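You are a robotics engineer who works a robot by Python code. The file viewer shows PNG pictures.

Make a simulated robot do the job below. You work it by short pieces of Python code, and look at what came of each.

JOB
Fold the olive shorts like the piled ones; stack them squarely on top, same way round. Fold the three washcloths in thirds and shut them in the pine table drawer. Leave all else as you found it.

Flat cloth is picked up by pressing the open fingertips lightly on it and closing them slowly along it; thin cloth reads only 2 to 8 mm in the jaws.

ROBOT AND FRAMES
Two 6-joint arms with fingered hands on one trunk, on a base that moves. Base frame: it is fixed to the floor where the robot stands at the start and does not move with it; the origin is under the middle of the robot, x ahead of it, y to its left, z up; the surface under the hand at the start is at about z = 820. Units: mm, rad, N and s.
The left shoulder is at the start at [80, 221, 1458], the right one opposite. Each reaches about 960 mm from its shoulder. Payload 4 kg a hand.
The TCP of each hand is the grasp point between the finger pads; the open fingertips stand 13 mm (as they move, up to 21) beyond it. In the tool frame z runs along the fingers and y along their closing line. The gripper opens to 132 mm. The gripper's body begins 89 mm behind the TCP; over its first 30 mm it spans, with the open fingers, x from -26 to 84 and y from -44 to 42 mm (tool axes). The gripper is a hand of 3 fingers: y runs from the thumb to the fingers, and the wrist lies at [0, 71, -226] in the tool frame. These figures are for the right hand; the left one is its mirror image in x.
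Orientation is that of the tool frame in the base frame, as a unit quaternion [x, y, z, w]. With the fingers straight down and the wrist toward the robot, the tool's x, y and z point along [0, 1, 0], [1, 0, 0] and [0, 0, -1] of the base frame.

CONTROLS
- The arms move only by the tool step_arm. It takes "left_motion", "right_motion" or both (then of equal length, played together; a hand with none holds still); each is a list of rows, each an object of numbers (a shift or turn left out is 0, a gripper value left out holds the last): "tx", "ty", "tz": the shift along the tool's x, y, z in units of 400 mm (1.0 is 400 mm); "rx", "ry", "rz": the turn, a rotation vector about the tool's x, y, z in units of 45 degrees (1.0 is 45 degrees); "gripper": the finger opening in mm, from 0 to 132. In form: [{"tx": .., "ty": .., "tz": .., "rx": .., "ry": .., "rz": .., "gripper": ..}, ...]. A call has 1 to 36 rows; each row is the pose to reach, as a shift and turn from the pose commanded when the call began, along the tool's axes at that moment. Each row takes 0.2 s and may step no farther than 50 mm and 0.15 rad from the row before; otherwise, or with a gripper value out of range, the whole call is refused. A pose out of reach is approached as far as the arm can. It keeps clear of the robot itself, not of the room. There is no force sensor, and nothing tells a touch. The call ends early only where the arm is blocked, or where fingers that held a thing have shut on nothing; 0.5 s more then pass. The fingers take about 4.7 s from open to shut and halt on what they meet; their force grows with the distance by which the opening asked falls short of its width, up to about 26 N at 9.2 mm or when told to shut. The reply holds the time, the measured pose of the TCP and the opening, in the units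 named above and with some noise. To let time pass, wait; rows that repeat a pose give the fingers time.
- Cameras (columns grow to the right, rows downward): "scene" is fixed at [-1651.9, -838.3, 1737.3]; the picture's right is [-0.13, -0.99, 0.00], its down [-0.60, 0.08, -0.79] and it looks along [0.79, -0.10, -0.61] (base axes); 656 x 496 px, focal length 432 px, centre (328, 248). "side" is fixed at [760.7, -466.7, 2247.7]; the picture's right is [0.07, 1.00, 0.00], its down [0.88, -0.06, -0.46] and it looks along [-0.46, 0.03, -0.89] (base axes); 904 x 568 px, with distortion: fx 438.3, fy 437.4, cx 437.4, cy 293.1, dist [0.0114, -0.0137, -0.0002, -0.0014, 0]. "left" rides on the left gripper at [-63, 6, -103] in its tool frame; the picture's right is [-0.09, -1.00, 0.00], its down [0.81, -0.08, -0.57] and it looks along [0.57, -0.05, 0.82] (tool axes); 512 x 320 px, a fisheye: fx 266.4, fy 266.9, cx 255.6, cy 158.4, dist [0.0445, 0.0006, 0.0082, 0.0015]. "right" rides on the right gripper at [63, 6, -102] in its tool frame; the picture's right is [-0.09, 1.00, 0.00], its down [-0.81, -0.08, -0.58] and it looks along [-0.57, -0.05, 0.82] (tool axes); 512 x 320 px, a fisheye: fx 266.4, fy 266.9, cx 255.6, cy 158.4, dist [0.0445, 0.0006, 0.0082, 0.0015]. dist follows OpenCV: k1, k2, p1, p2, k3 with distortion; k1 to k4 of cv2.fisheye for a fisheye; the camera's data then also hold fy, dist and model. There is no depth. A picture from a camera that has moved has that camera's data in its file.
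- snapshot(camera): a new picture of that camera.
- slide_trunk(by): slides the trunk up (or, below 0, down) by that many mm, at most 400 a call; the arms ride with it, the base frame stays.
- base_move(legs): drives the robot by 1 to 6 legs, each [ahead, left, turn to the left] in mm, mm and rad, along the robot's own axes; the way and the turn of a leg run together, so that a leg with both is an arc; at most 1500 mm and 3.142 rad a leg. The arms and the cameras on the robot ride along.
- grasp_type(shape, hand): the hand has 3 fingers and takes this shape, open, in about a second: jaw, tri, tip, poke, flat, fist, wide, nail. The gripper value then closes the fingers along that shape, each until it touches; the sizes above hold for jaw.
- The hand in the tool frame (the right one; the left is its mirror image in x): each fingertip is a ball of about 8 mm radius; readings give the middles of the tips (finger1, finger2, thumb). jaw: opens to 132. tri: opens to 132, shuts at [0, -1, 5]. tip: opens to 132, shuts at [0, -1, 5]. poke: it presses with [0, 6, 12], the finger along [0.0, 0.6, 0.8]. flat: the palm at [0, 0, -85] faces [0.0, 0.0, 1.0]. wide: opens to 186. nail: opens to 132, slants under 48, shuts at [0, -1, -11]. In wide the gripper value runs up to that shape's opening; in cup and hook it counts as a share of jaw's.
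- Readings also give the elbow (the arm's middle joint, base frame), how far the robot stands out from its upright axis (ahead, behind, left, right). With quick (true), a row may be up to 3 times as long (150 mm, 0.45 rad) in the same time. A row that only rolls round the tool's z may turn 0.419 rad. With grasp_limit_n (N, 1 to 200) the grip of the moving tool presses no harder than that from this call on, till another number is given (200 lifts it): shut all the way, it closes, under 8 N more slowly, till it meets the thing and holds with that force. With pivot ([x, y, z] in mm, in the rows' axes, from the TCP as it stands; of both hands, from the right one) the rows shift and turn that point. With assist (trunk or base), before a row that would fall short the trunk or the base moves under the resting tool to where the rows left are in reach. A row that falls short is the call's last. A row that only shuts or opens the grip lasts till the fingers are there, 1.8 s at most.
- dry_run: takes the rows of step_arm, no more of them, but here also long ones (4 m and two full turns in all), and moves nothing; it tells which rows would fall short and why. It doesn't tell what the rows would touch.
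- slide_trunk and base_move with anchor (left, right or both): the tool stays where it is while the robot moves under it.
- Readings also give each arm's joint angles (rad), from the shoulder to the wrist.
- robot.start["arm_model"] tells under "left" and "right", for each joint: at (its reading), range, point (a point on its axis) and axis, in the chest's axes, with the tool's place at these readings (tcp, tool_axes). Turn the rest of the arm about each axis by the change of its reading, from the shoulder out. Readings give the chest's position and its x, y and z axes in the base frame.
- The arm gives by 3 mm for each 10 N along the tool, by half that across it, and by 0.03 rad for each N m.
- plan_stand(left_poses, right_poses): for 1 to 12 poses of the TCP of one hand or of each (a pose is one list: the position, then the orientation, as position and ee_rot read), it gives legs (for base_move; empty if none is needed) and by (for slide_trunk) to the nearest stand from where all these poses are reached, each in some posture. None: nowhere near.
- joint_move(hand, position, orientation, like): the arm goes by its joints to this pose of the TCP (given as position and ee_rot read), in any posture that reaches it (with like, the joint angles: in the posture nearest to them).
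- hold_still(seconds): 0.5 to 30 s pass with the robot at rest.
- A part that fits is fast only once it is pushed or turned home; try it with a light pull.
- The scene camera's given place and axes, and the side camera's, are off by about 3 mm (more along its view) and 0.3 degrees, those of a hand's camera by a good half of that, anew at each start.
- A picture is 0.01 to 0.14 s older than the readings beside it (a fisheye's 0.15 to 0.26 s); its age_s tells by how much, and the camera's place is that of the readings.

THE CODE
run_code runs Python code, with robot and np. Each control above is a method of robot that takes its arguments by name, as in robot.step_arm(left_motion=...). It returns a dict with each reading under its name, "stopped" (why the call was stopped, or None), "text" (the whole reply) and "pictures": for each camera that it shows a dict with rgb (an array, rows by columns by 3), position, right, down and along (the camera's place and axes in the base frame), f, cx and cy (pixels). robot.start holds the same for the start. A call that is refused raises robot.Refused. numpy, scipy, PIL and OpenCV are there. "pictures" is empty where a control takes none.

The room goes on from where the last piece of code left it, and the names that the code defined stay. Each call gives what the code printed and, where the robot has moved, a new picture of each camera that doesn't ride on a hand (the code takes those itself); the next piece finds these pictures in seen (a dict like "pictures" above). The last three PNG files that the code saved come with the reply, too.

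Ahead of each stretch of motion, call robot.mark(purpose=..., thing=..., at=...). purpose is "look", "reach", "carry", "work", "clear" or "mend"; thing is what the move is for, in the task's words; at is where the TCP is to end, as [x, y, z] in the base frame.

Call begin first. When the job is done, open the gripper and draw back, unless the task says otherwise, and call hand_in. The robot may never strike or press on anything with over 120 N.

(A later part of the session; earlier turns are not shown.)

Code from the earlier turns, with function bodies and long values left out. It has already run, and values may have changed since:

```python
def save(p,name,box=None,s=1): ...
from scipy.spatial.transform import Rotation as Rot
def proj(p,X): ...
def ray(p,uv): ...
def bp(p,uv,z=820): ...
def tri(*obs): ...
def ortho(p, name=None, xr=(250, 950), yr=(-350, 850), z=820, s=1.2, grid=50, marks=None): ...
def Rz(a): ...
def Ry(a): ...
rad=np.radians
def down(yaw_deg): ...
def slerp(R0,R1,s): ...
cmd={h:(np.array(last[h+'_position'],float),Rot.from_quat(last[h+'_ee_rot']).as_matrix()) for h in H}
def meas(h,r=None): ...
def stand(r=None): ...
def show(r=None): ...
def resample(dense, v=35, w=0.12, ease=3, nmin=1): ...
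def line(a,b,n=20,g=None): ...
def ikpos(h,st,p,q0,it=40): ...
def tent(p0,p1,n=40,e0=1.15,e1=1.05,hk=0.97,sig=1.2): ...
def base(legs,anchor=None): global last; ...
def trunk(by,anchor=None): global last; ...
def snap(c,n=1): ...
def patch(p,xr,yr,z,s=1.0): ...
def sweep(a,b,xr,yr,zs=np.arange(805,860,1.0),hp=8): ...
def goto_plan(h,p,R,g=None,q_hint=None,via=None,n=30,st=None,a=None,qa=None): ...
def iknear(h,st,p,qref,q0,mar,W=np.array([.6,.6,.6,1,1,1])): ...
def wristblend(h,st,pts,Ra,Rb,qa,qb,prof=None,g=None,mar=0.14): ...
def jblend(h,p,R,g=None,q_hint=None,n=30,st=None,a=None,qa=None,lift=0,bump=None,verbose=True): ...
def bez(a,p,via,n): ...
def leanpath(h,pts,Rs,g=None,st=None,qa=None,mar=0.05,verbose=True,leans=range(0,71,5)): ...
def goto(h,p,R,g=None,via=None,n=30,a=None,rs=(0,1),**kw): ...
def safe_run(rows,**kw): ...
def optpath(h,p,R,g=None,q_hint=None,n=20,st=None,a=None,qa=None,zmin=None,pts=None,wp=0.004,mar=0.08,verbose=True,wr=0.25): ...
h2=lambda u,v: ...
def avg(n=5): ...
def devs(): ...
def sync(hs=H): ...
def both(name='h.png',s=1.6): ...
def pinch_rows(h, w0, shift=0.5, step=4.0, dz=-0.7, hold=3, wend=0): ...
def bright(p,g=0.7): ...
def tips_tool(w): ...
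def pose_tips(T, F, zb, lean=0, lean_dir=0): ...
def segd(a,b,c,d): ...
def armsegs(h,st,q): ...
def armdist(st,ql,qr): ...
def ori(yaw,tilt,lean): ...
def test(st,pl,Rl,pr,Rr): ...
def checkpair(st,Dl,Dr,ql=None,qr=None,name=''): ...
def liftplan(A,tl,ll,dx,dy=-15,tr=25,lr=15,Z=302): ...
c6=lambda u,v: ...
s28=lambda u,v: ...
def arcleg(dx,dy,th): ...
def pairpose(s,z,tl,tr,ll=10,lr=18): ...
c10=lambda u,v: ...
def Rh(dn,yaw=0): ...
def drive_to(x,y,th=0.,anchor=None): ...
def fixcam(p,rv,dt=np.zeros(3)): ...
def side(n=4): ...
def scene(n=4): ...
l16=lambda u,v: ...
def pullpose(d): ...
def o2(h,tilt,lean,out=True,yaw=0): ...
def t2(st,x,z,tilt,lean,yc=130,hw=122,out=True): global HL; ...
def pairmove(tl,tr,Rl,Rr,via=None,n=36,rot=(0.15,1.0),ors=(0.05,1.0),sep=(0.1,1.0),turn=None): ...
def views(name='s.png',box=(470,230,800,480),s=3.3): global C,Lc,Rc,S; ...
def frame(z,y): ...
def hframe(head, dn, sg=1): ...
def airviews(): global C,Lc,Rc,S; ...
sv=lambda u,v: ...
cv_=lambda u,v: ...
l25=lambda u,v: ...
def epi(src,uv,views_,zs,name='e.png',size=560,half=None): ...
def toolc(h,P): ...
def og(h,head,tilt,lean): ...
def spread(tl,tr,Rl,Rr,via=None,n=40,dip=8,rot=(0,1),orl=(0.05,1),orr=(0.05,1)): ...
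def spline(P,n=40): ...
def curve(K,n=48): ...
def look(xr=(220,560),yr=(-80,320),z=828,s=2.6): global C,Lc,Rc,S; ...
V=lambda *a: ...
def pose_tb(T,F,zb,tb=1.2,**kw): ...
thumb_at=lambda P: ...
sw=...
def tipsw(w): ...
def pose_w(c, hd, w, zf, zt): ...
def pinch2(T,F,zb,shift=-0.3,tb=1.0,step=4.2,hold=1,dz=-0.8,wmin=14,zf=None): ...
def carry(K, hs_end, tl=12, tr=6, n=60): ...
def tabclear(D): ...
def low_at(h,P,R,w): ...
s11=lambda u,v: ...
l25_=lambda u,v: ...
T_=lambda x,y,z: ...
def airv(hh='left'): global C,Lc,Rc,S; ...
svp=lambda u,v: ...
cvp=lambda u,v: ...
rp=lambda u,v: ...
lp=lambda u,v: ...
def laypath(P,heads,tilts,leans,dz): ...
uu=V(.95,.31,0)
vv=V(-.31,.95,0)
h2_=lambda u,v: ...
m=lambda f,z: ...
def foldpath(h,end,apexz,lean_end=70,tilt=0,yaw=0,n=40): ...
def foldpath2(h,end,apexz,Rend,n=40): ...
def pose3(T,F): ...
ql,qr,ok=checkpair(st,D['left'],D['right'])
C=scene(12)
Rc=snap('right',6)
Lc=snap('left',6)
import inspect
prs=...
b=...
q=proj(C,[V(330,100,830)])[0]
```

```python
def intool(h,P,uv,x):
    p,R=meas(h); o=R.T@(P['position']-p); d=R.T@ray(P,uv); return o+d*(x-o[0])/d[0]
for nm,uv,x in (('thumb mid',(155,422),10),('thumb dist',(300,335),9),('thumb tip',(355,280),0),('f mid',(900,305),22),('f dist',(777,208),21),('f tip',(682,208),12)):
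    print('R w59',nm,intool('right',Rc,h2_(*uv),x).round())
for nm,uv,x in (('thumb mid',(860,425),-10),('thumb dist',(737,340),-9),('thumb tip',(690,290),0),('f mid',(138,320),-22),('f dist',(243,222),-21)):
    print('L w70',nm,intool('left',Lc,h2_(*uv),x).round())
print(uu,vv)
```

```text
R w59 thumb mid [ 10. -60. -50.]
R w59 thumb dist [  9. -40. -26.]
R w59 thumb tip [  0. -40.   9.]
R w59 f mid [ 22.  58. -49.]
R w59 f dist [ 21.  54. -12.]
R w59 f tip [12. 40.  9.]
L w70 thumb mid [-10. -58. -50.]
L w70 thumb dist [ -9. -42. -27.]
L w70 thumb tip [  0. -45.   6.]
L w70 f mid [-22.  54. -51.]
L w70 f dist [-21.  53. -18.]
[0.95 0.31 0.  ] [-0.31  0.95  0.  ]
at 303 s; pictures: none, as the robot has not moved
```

```python
st=stand()
UV=lambda u,v,z=0: uu*u+vv*v+V(0,0,z)
def thumb_at(P,R,w): return V(*P)-R@tipsw(w)[1]
pr,Rr,wr=pose_tips(UV(311,-46)[:2],UV(304,-122)[:2],825,lean=8,lean_dir=18); print(pr,wr)
wl=84
Rl=Rz(rad(18))@og('left',100,-11,8)
Kp=[(383,22,884),(382,22,864),(379,22,852),(362,24,848),(342,29,846),(325,46,843),(316,78,840),(311,116,838)]
Pl=[thumb_at(UV(*k),Rl,wl) for k in curve(Kp,70)]
print(Pl[0].round(),Pl[-1].round(), 'finger low', (Pl[20]+(tips_tool(wl)@Rl.T)).round())
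a=line(cmd['left'],(Pl[0],Rl),20,wl)
b=[(p,slerp(cmd['right'][1],Rr,min(1,i/14)),None) for i,p in enumerate(bez(cmd['right'][0],pr,[pr+V(0,0,60)],20))]
ql,qr,ok=checkpair(st,a,b,name='in')
sw=[(p,Rl,wl) for p in Pl]
checkpair(st,sw,[b[-1]]*len(sw),ql,qr,'sweep')
```

```text
[317.64  15.33 838.4 ] 59.76824371912599
[332. 182. 896.] [235. 249. 850.] finger low [[294. 219. 865.]
 [315. 230. 869.]
 [353. 138. 852.]]
Traceback (most recent call last):
  File "code155", line 11, in <module>
    b=[(p,slerp(cmd['right'][1],Rr,min(1,i/14)),None) for i,p in enumerate(bez(cmd['right'][0],pr,[pr+V(0,0,60)],20))]
                                                                           ~~~^^^^^^^^^^^^^^^^^^^^^^^^^^^^^^^^^^^^^^
  File "code14", line 6, in bez
    return (1-s)**3*a+3*s*(1-s)**2*np.array(via[0],float)+3*s*s*(1-s)*np.array(via[1],float)+s**3*p
                                                                               ~~~^^^
IndexError: list index out of range
at 303 s; pictures: none, as the robot has not moved
```

```python
b=[(p,slerp(cmd['right'][1],Rr,min(1,i/14)),None) for i,p in enumerate(bez(cmd['right'][0],pr,[V(335,12,912),pr+V(0,0,45)],20))]
ql,qr,ok=checkpair(st,a,b,name='in')
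sw=[(p,Rl,wl) for p in Pl]
_,_,ok2=checkpair(st,sw,[b[-1]]*len(sw),ql,qr,'sweep')
if ok and ok2:
    robot.mark(purpose='mend',thing='blue washcloth: curled hem',at=[float(x) for x in Pl[-1]])
    rows=resample({'left':a,'right':b},v=22,w=0.1)
    if safe_run(rows):
        look((200,520),(-100,320),825,2.5)
```

```text
in errL 0.000 errR 0.000 marL [1.33 1.33 0.98 2.72 0.78 0.3 ] marR [1.75 1.21 0.91 2.12 0.16 1.64] dist 148
sweep errL 0.000 errR 0.000 marL [1.25 1.01 0.75 2.7  0.78 0.39] marR [1.79 1.21 1.02 2.19 0.32 1.74] dist 136
t 305.2 stopped: None stand [-184.3  203.    -0.  1463.4]
  left [332.  183.2 895.9] dev [-0.15  1.13 -0.16] ang 0.003 w 84.3 q [-0.54  0.18  1.57  0.15 -1.22  2.54] tips [[-11.7, 50.9, 6.0], [12.6, 50.2, 4.6], [0.4, -50.5, 3.9]]
  right [318.2  15.5 840.5] dev [0.56 0.17 2.1 ] ang 0.002 w 59.1 q [ 0.08  0.07  1.54  0.67 -1.68  1.26] tips [[12.1, 37.9, 5.2], [-12.9, 38.0, 5.8], [-0.2, -38.5, 4.3]]
at 305 s; pictures: scene, side, o.png, l.png, r.png
```

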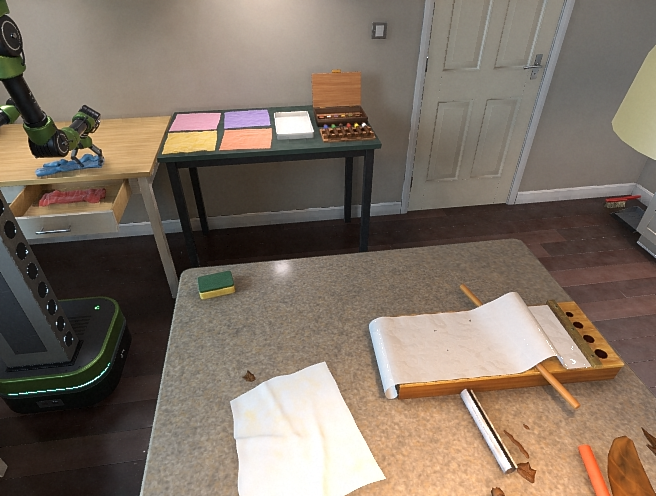

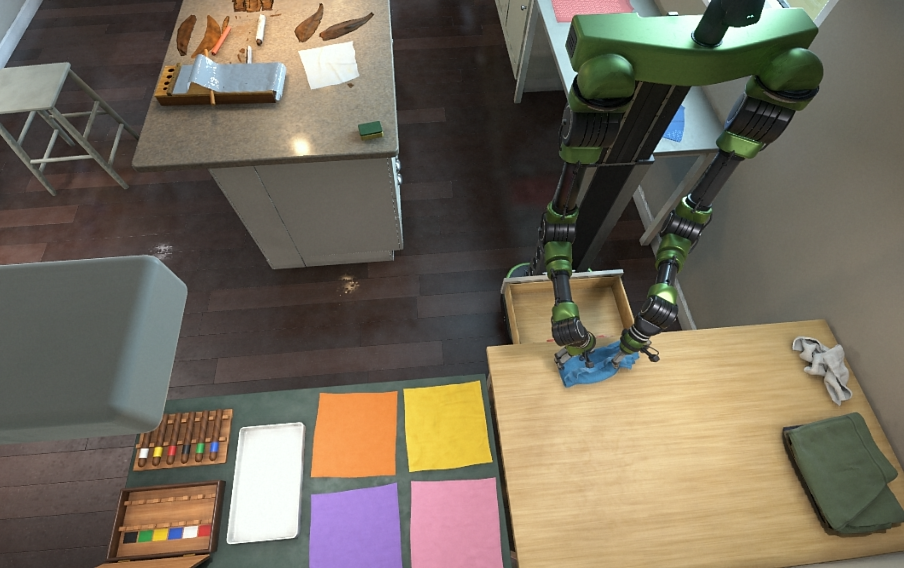

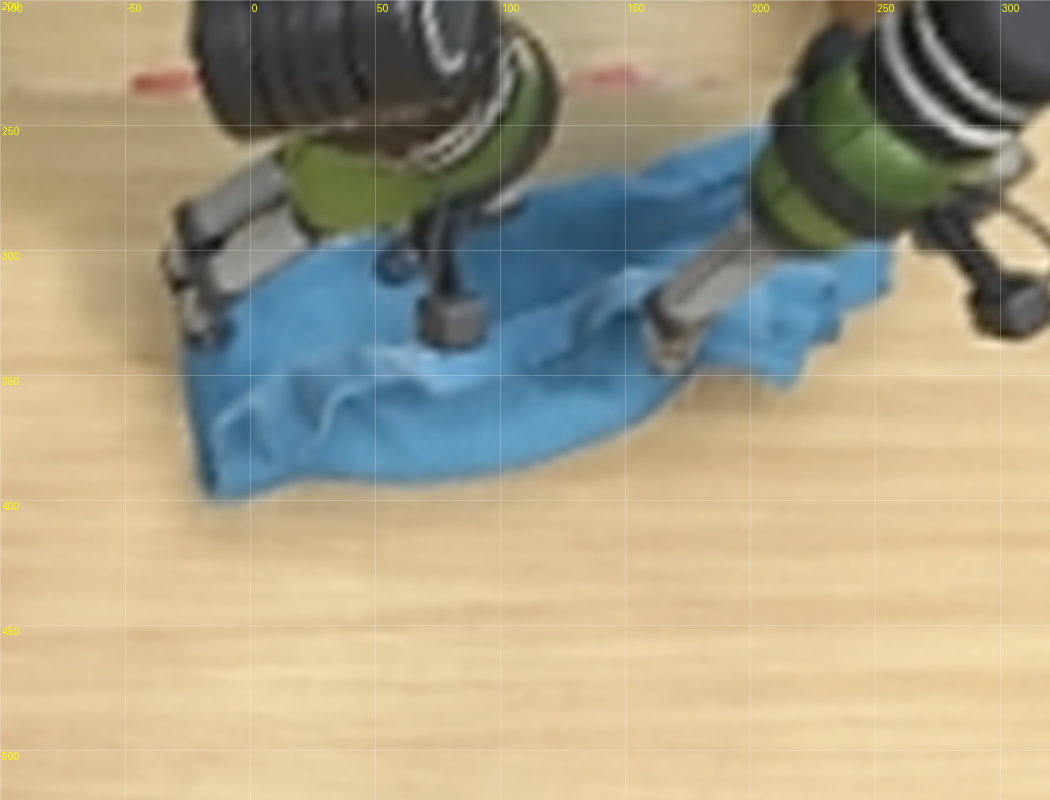

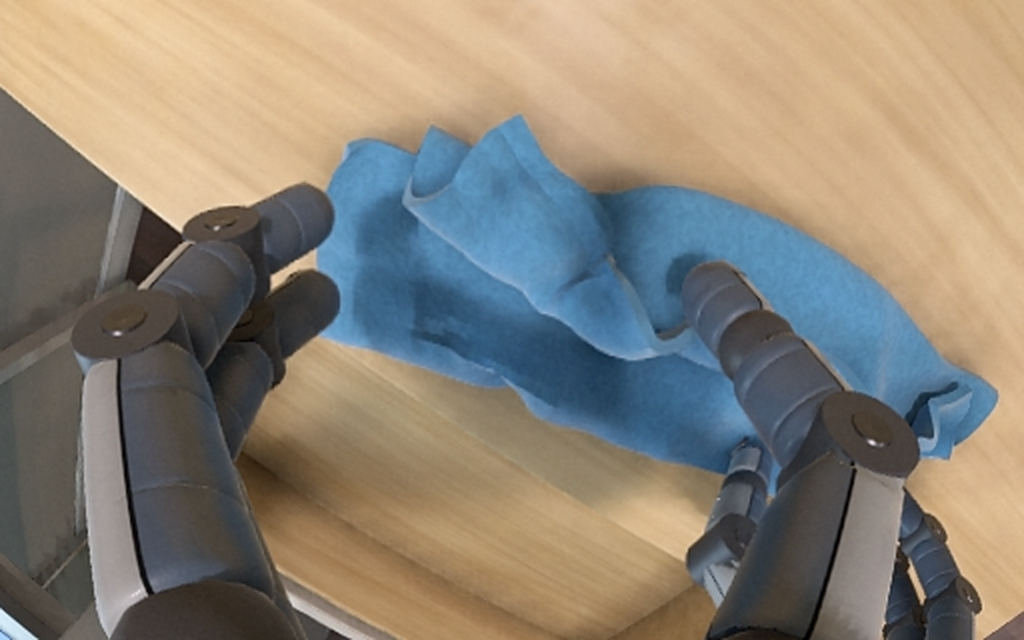

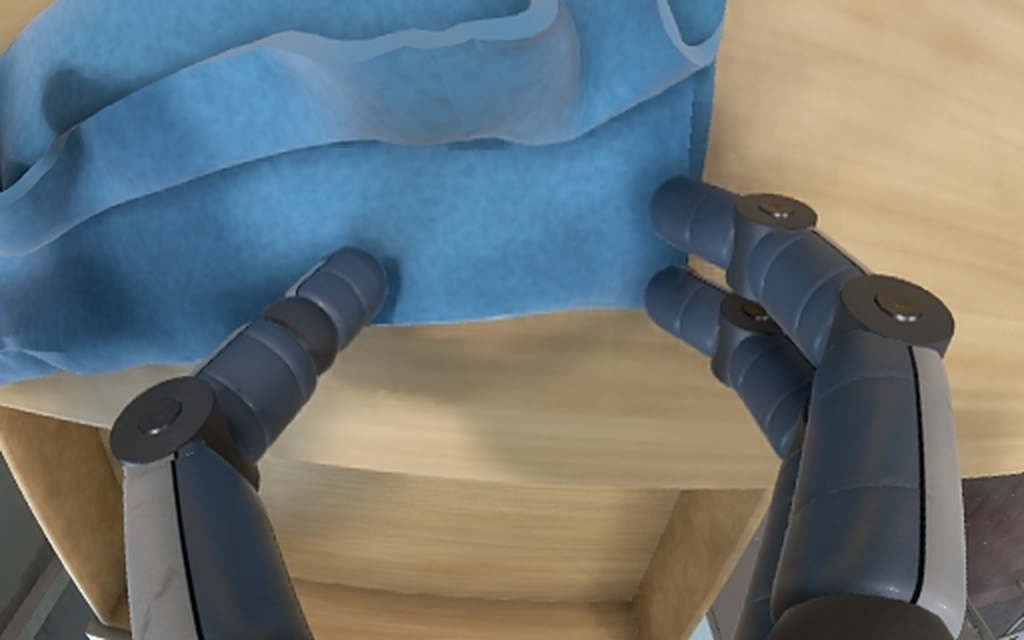

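```python
print(proj(Lc,[UV(*k)-V(0,0,8) for k in Kp]).round()*2)
rows=resample({'left':sw},v=14,w=0.1,ease=2); print(len(rows['left']))
if safe_run(rows):
    look((200,520),(-100,320),825,2.5)
```

```text
[[712. 286.]
 [696. 266.]
 [686. 262.]
 [660. 300.]
 [624. 342.]
 [564. 362.]
 [476. 352.]
 [384. 328.]]
13
t 308.4 stopped: None stand [-184.3  203.    -0.  1463.2]
  left [234.9 249.6 850.5] dev [0.29 0.55 0.44] ang 0.004 w 83.7 q [-0.51 -0.13  1.8   0.17 -1.13  2.5 ] tips [[-11.7, 50.9, 6.0], [12.6, 50.2, 4.6], [0.4, -50.5, 3.9]]
  right [318.2  15.5 840.2] dev [0.56 0.17 1.8 ] ang 0.004 w 60.5 q [ 0.08  0.07  1.54  0.67 -1.68  1.26] tips [[12.1, 37.9, 5.2], [-12.1, 37.9, 4.9], [0.3, -39.5, 3.6]]
at 309 s; pictures: scene, side, o.png, l.png, r.png
```

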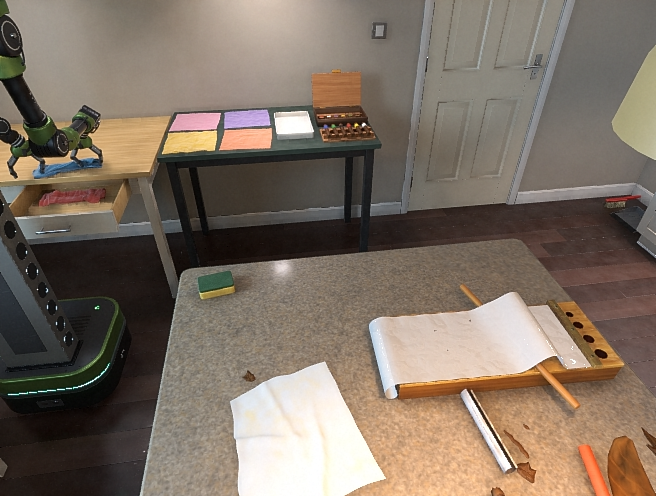

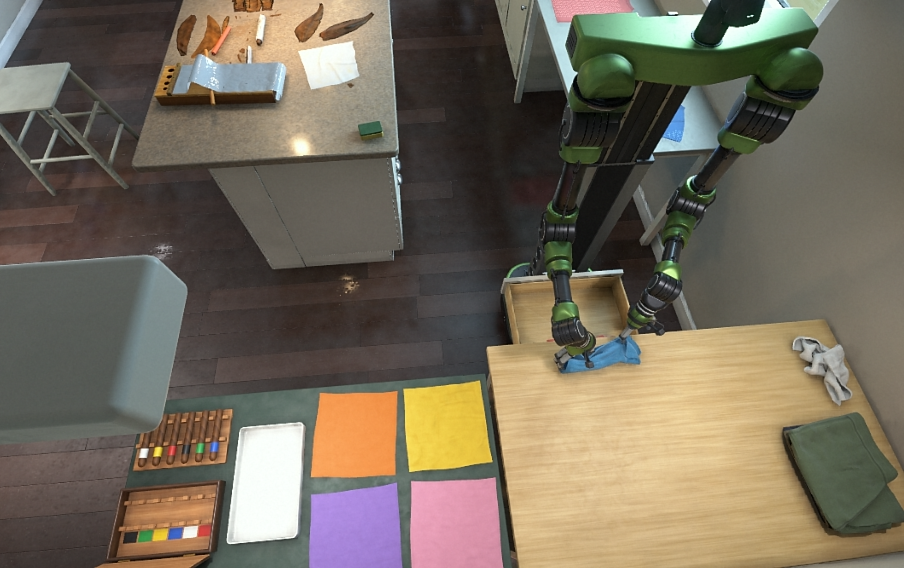

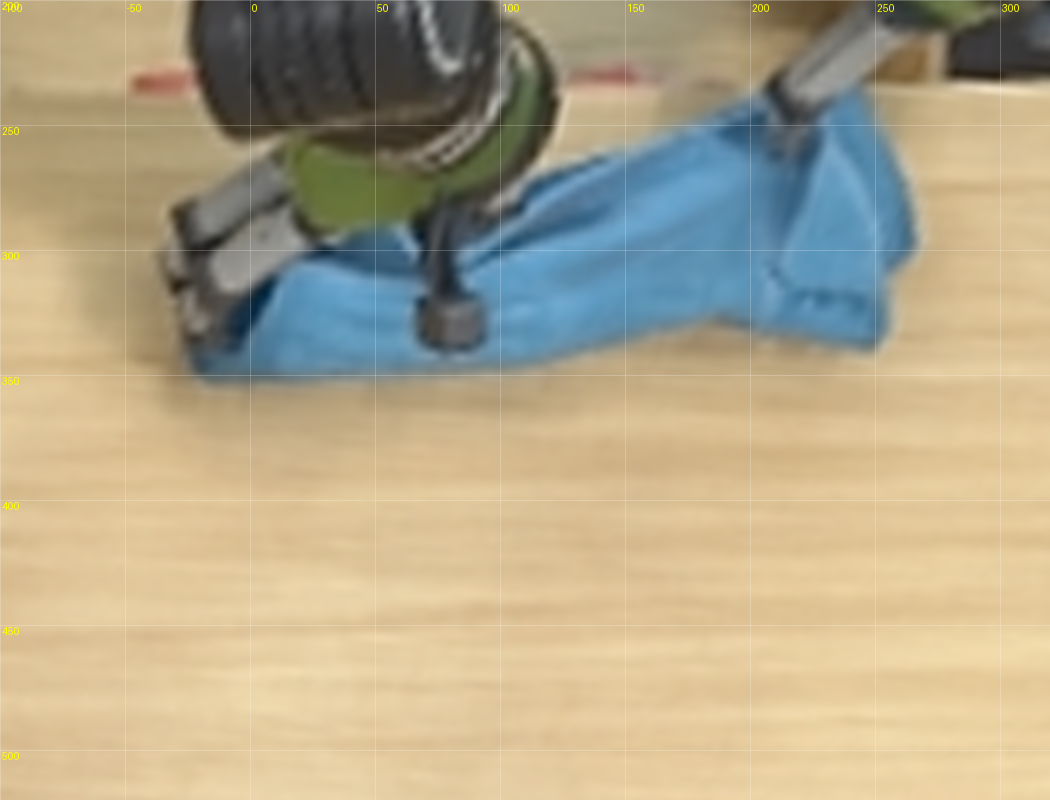

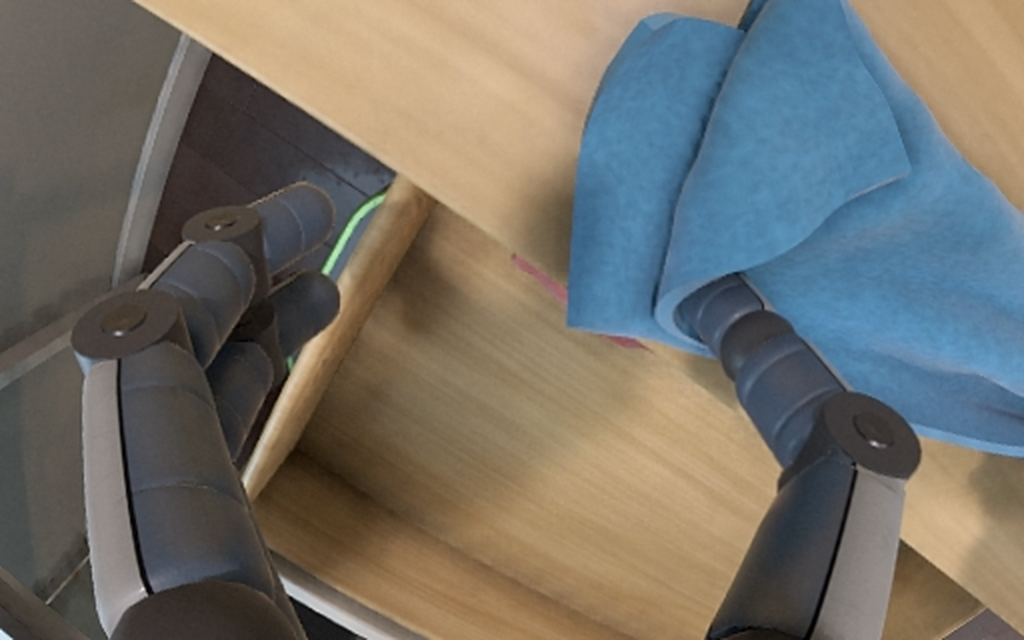

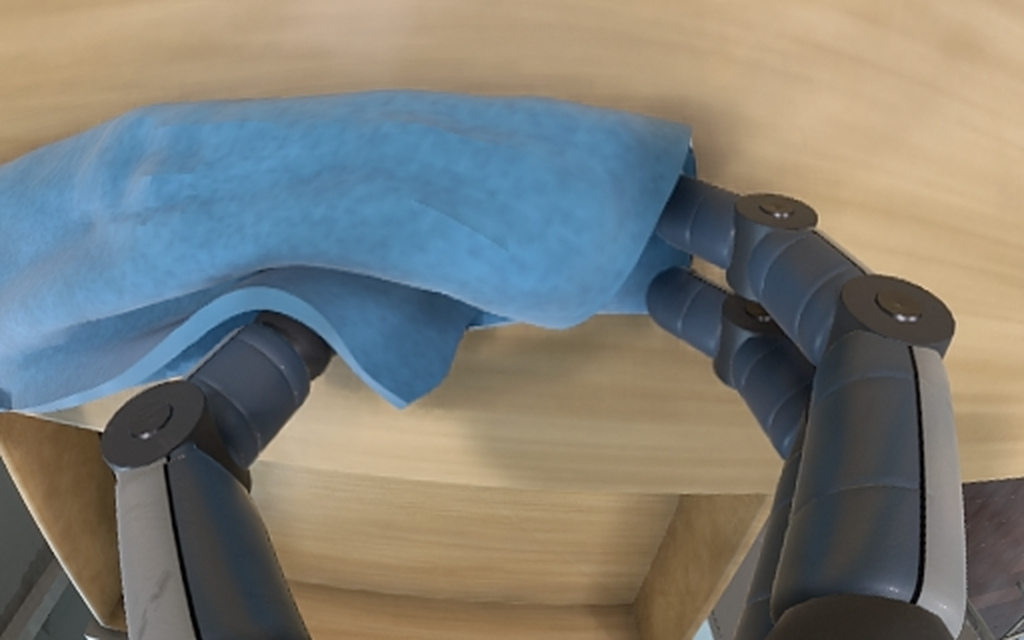

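```python
C=scene(8); S=side(8)
q=proj(C,[V(300,110,830)])[0]
save(bright(C,.85),'c.png',(int(q[0])-55,int(q[1])-40,int(q[0])+55,int(q[1])+30),9)
ortho(bright(S,.85),'o.png',(200,420),(-60,300),z=835,s=3)
for nm,uv in (('R corner',(403,405)),('hem top',(255,290)),('f2 right',(690,128)),('f2 mid',(400,92)),('f2 left',(135,110)),('side edge',(570,328)),('f1',(640,313))):
    print(nm,[bp(Rc,h2_(*uv),z).round().tolist() for z in (824,840,855)])
for nm,uv in (('L corner',(908,175)),('wrap',(657,305)),('f1 end',(568,325)),('inner corner',(650,17)),('hem',(1010,455))):
    print(nm,[bp(Lc,h2_(*uv),z).round().tolist() for z in (824,840,855)])
```

```text
R corner [[269.0, 42.0, 824.0], [281.0, 40.0, 840.0], [293.0, 38.0, 855.0]]
hem top [[302.0, 85.0, 824.0], [310.0, 78.0, 840.0], [317.0, 70.0, 855.0]]
f2 right [[358.0, -23.0, 824.0], [359.0, -17.0, 840.0], [360.0, -11.0, 855.0]]
f2 mid [[357.0, 47.0, 824.0], [358.0, 44.0, 840.0], [359.0, 42.0, 855.0]]
f2 left [[350.0, 119.0, 824.0], [352.0, 107.0, 840.0], [354.0, 96.0, 855.0]]
side edge [[301.0, -2.0, 824.0], [309.0, 1.0, 840.0], [316.0, 4.0, 855.0]]
f1 [[307.0, -21.0, 824.0], [315.0, -15.0, 840.0], [321.0, -10.0, 855.0]]
L corner [[320.0, 180.0, 824.0], [315.0, 190.0, 840.0], [311.0, 199.0, 855.0]]
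wrap [[245.0, 212.0, 824.0], [249.0, 217.0, 840.0], [253.0, 223.0, 855.0]]
f1 end [[225.0, 227.0, 824.0], [231.0, 231.0, 840.0], [237.0, 235.0, 855.0]]
inner corner [[304.0, 261.0, 824.0], [301.0, 261.0, 840.0], [298.0, 261.0, 855.0]]
hem [[289.0, 59.0, 824.0], [288.0, 82.0, 840.0], [287.0, 104.0, 855.0]]
at 309 s; pictures: c.png, o.png
```

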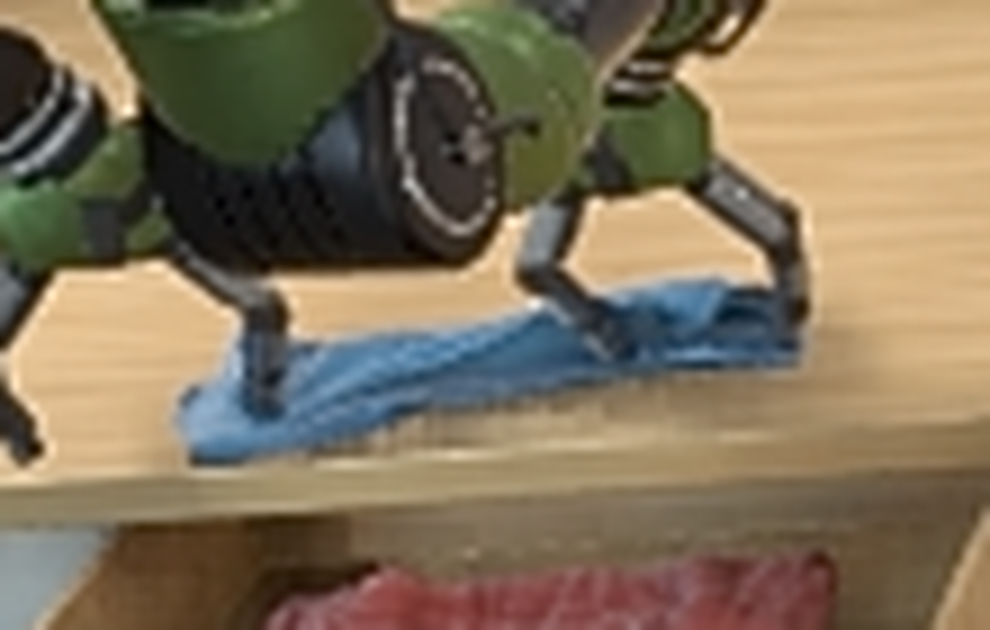

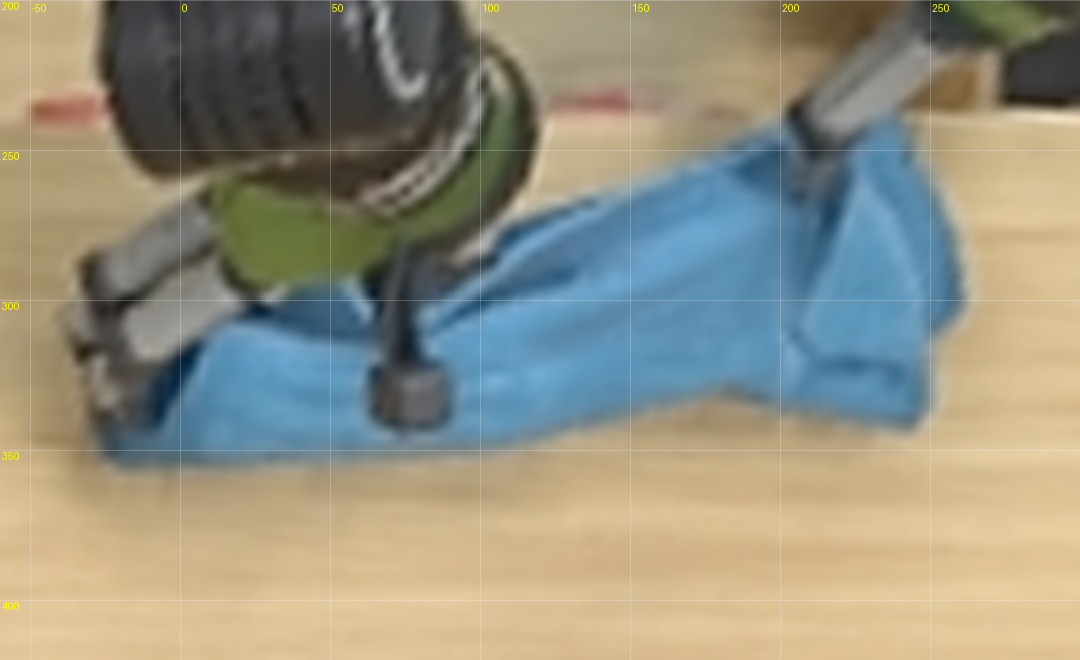

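```python
t0=cmd['left'][0]+cmd['left'][1]@tipsw(wl)[1]; print(t0)
K2=[tuple(t0),(264,226,841),(271,247,845)]
sw2=[(thumb_at(k,Rl,wl),Rl,None) for k in curve(K2,30)]
robot.mark(purpose='mend',thing='blue washcloth: turned-over corner',at=[float(x) for x in sw2[-1][0]])
rows=resample({'left':sw2},v=12,w=0.1,ease=2)
if safe_run(rows):
    look((200,420),(-60,340),835,2.6)
```

```text
[259.49 206.61 838.  ]
t 310.7 stopped: None stand [-184.4  203.    -0.  1463.2]
  left [246.4 290.7 856.8] dev [ 0.28  1.26 -0.26] ang 0.003 w 84.0 q [-0.39 -0.15  1.84  0.23 -1.18  2.37] tips [[-11.7, 50.9, 6.0], [12.6, 50.2, 4.6], [0.4, -50.5, 3.9]]
  right [318.1  16.  840.1] dev [0.46 0.67 1.7 ] ang 0.004 w 59.9 q [ 0.08  0.07  1.54  0.67 -1.68  1.26] tips [[11.9, 38.6, 4.5], [-12.1, 37.9, 4.9], [0.5, -39.3, 3.9]]
at 311 s; pictures: scene, side, o.png, l.png, r.png
```

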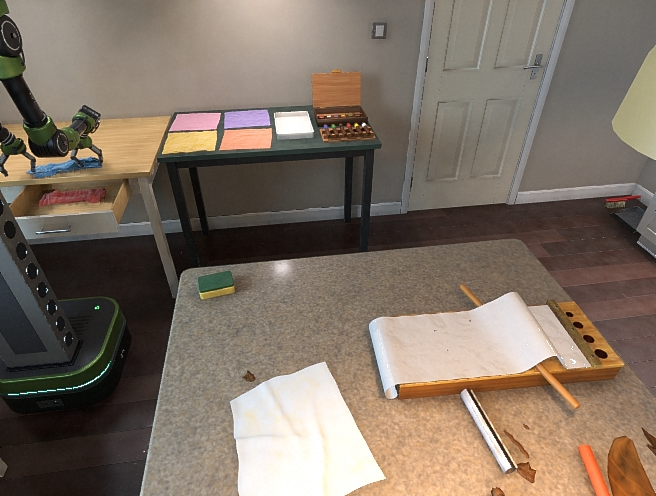

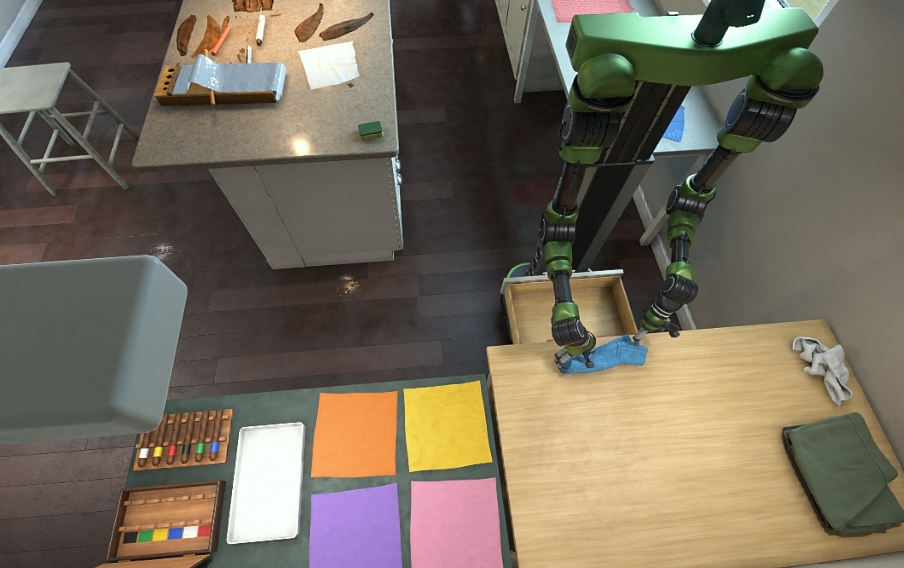

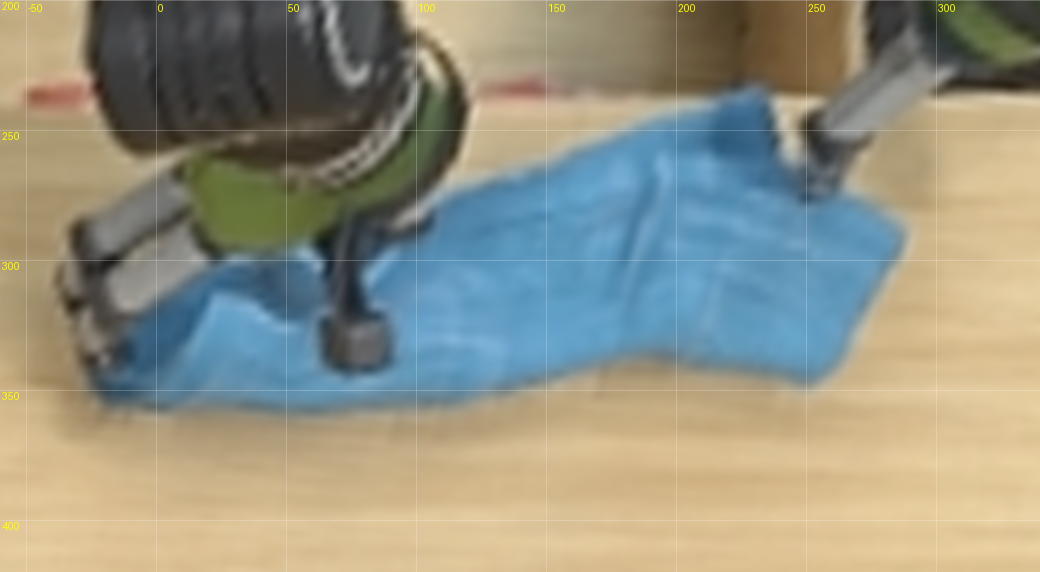

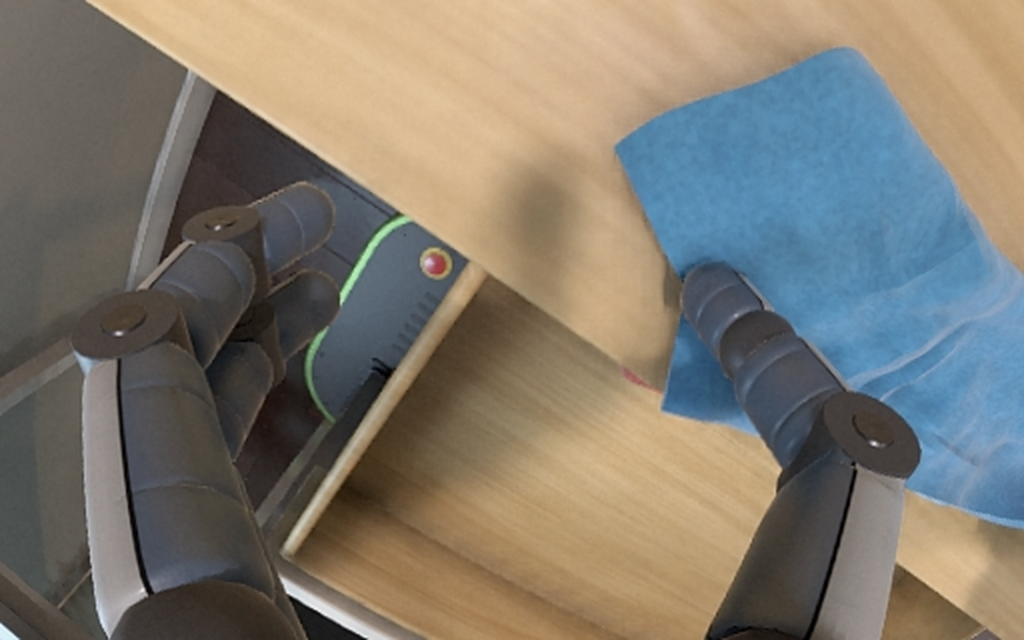

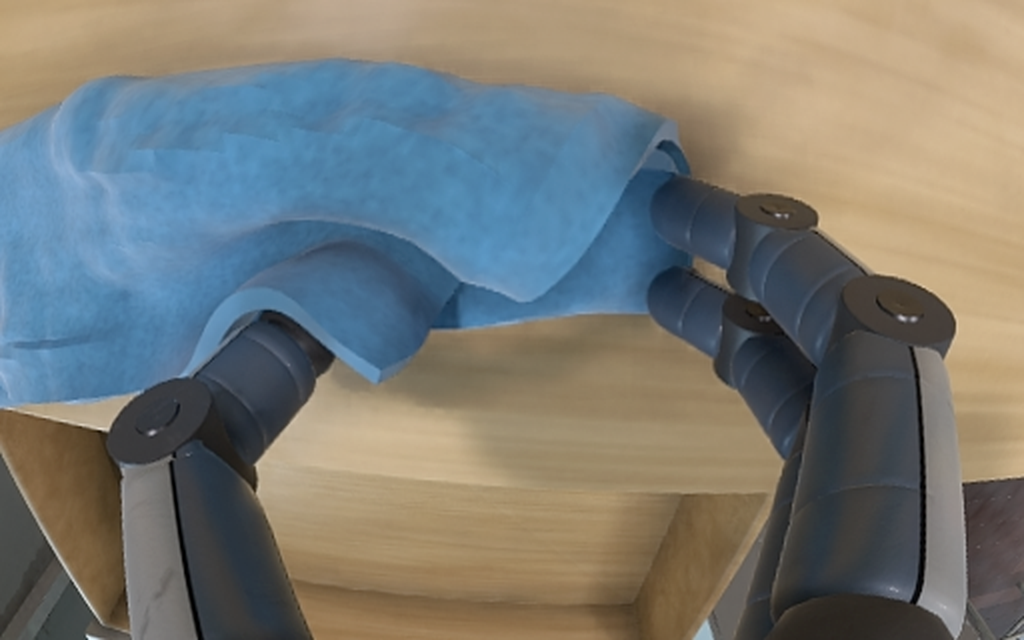

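```python
S=side(10)
def so(x,y,z=835): return proj(S,[V(x,y,z)])[0]
print(tri((Lc,h2_(615,148)),(S,so(290,289))))
print(tri((Lc,h2_(850,47)),(S,so(348,254))))
print(tri((Lc,h2_(662,410)),(S,so(232,231))))
for nm,uv in (('corner',(615,148)),('hem a',(650,220)),('hem b',(682,275)),('side a',(700,100)),('side b',(780,75)),('f2 end',(850,47))):
    print(nm,[bp(Lc,h2_(*uv),z).round().tolist() for z in (824,830,838)])
q=proj(C,[V(300,110,830)])[0]; C=scene(8)
save(bright(C,.85),'c.png',(int(q[0])-60,int(q[1])-30,int(q[0])+50,int(q[1])+30),9)
ortho(bright(Lc,.85),'o.png',(200,380),(140,330),z=832,s=4)
```

```text
(array([285.93, 290.17, 831.01]), [2.8030651672668196, 2.8030651672668645])
(array([345.26, 257.45, 827.45]), [0.5942577069826224, 0.5942577069824784])
(array([232.92, 230.68, 835.2 ]), [0.8911242956646684, 0.8911242956644998])
corner [[283.0, 288.0, 824.0], [283.0, 289.0, 830.0], [284.0, 290.0, 838.0]]
hem a [[273.0, 269.0, 824.0], [274.0, 270.0, 830.0], [275.0, 272.0, 838.0]]
hem b [[267.0, 251.0, 824.0], [268.0, 253.0, 830.0], [269.0, 256.0, 838.0]]
side a [[307.0, 279.0, 824.0], [306.0, 280.0, 830.0], [306.0, 281.0, 838.0]]
side b [[326.0, 266.0, 824.0], [325.0, 268.0, 830.0], [323.0, 270.0, 838.0]]
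f2 end [[346.0, 256.0, 824.0], [344.0, 258.0, 830.0], [341.0, 260.0, 838.0]]
at 311 s; pictures: c.png, o.png
```

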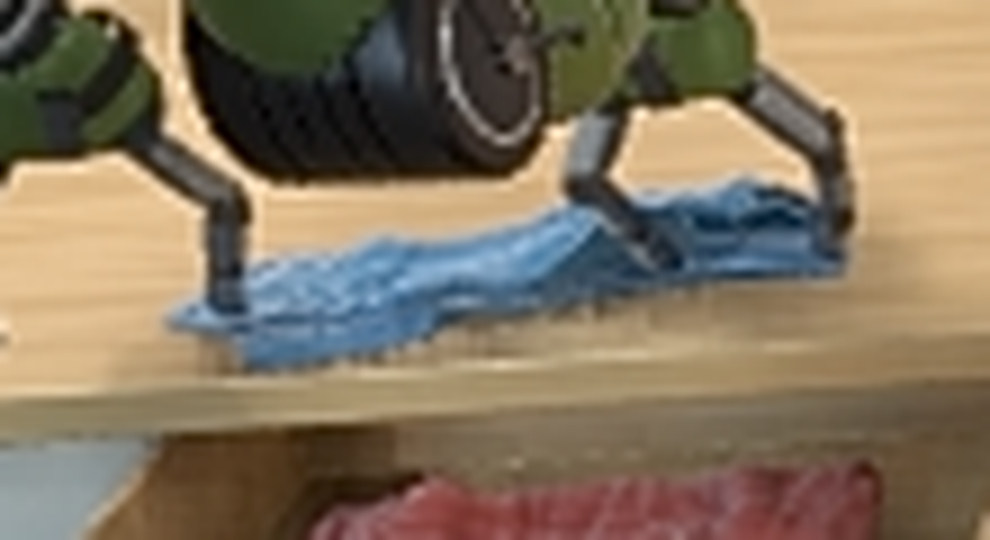

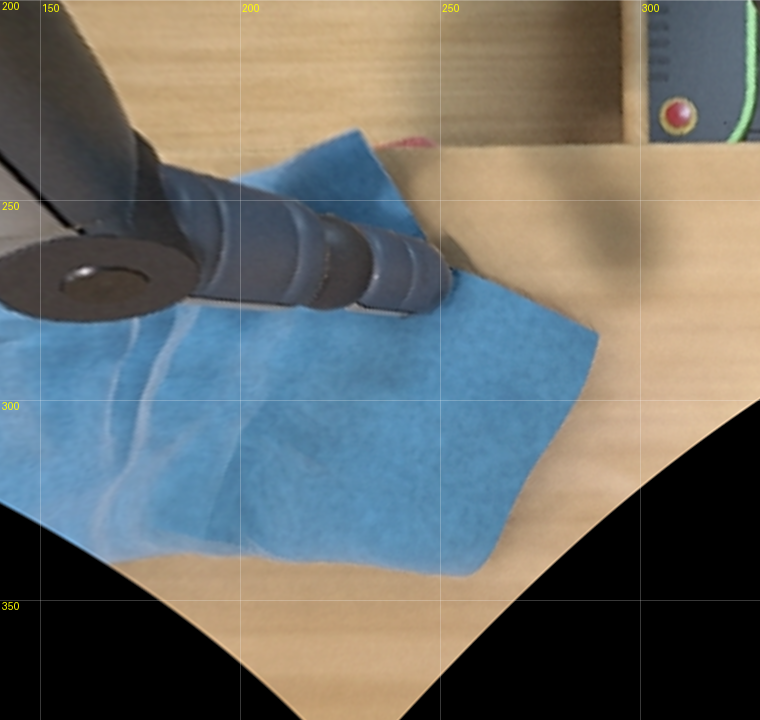

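```python
import linecache,re
ks=sorted([k for k in linecache.cache if re.match(r'code\d+$',k)],key=lambda s:int(s[4:]))
print(len(ks))
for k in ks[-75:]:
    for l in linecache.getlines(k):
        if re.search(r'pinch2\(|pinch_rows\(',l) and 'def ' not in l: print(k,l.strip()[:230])
```

```text
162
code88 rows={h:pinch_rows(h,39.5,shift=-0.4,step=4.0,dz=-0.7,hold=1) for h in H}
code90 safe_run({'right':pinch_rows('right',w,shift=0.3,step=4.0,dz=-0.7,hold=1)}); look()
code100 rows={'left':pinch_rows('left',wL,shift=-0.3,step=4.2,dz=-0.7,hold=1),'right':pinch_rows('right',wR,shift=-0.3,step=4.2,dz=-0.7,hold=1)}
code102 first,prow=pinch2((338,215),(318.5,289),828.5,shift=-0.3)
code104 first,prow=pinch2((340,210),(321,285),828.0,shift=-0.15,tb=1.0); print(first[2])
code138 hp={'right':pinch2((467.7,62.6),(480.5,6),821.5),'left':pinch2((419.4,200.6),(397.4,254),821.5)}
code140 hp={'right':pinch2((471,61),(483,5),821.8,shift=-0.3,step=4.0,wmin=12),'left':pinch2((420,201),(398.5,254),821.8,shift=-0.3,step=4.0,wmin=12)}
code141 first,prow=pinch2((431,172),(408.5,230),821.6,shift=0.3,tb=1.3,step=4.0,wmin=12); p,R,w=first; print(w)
at 311 s; pictures: none, as the robot has not moved
```

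```python
def tips3(w):
    F,T=tipsw(w); return np.array([F+V(12,0,0),F-V(12,0,0),T])
def pose_wl(c,hd,w,zf,zt,lean=0,ldir=0):
    R=down(hd); f=V(np.cos(rad(ldir)),np.sin(rad(ldir)),0); s=1 if R[:,0]@f>0 else -1
    R=R@Ry(s*rad(lean)); t=tips3(w)
    for i in range(6):
        z=(t@R.T)[:,2]; e=((min(z[:2])-z[2])-(zf-zt))/(w+16.5)
        ax=np.cross(R[:,1],[0,0,1.]); ax/=np.linalg.norm(ax); R=Rot.from_rotvec(-ax*e).as_matrix()@R
    W=t@R.T; m=((W[0]+W[1])/2+W[2])/2
    return V(c[0]-m[0],c[1]-m[1],zt+8-W[2,2]),R
def pinch3(T,F,zt,zf,shift=0.1,lean=0,ldir=0,step=4.0,dz=-0.7,wmin=12,hold=1,fixR=True):
    T=V(*T); F=V(*F); d=F-T; w0=np.linalg.norm(d)-16.5; u=d/np.linalg.norm(d); hd=np.degrees(np.arctan2(u[1],u[0]))
    first=pose_wl((T+F)/2,hd,w0,zf,zt,lean,ldir); rows=[]
    for i,w in enumerate(list(np.arange(w0-step,8,-step))+[4,0]):
        we=max(w+step*0.7,wmin); s=min(1,(i+1)/3)
        p,R=pose_wl((T+F)/2+u*shift*(w0-max(w,wmin)),hd,we,zf+dz*s,zt+dz*s,lean,ldir); rows.append((p,R,float(w)))
    return (first[0],first[1],float(w0)),rows+[rows[-1]]*hold
first,prow=pinch3((276,222.5),(296.5,275),828.3,822.0,shift=0.15,lean=9,ldir=-10)
p,R,w=first; print(w,(p+tips3(w)@R.T).round(1),(prow[-1][0]+tips3(10)@prow[-1][1].T).round(1))
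a0=cmd['left']
pts=bez(a0[0],p+V(0,0,12),[a0[0]+V(0,0,22),p+V(-8,8,45)],30)
a=[(pts[i],slerp(a0[1],R,np.clip((i-2)/24,0,1)),w) for i in range(31)]
ql,qr,ok=checkpair(st,a,[cmd['right']+(None,)]*31)
rows=resample({'left':a},v=20,w=0.125,ease=2); print(len(rows['left']))
print([ (r[0]+tips3(max(w,84-5.6*i))@r[1].T)[:,2].min().round() for i,r in enumerate(rows['left'])])
```

```text
39.860447123847415 [[285.5 279.1 830. ]
 [307.7 270.7 833.7]
 [275.9 222.6 836.3]] [[281.6 269.  829.5]
 [303.8 260.6 833.2]
 [282.8 240.5 835.7]]
 errL 0.001 errR 0.000 marL [1.48 0.99 0.69 2.09 0.38 0.62] marR [1.79 1.21 1.02 2.19 0.32 1.74] dist 236
10
[np.float64(851.0), np.float64(857.0), np.float64(863.0), np.float64(866.0), np.float64(868.0), np.float64(867.0), np.float64(864.0), np.float64(859.0), np.float64(850.0), np.float64(842.0)]
at 311 s; pictures: none, as the robot has not moved
```

```python
robot.mark(purpose='mend',thing='blue washcloth: left corner of the top flap',at=[float(x) for x in p])
rows['left']+= [(p+V(0,0,5),R,w),(p,R,w)]
if safe_run(rows): look((200,420),(-60,340),835,2.6)
```

```text
t 313.9 stopped: None stand [-184.3  203.    -0.  1463.3]
  left [286.1 250.3 839.7] dev [0.3  0.87 1.4 ] ang 0.004 w 40.0 q [-0.21  0.04  1.54  0.77 -1.58  1.36] tips [[-12.5, 28.2, 4.3], [12.0, 27.3, 5.4], [0.0, -29.1, 3.5]]
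  right [318.   16.  840.4] dev [0.36 0.67 2.  ] ang 0.004 w 59.4 q [ 0.08  0.07  1.54  0.67 -1.68  1.26] tips [[11.9, 38.6, 4.5], [-12.1, 37.9, 4.9], [0.5, -38.6, 4.9]]
at 314 s; pictures: scene, side, o.png, l.png, r.png
```

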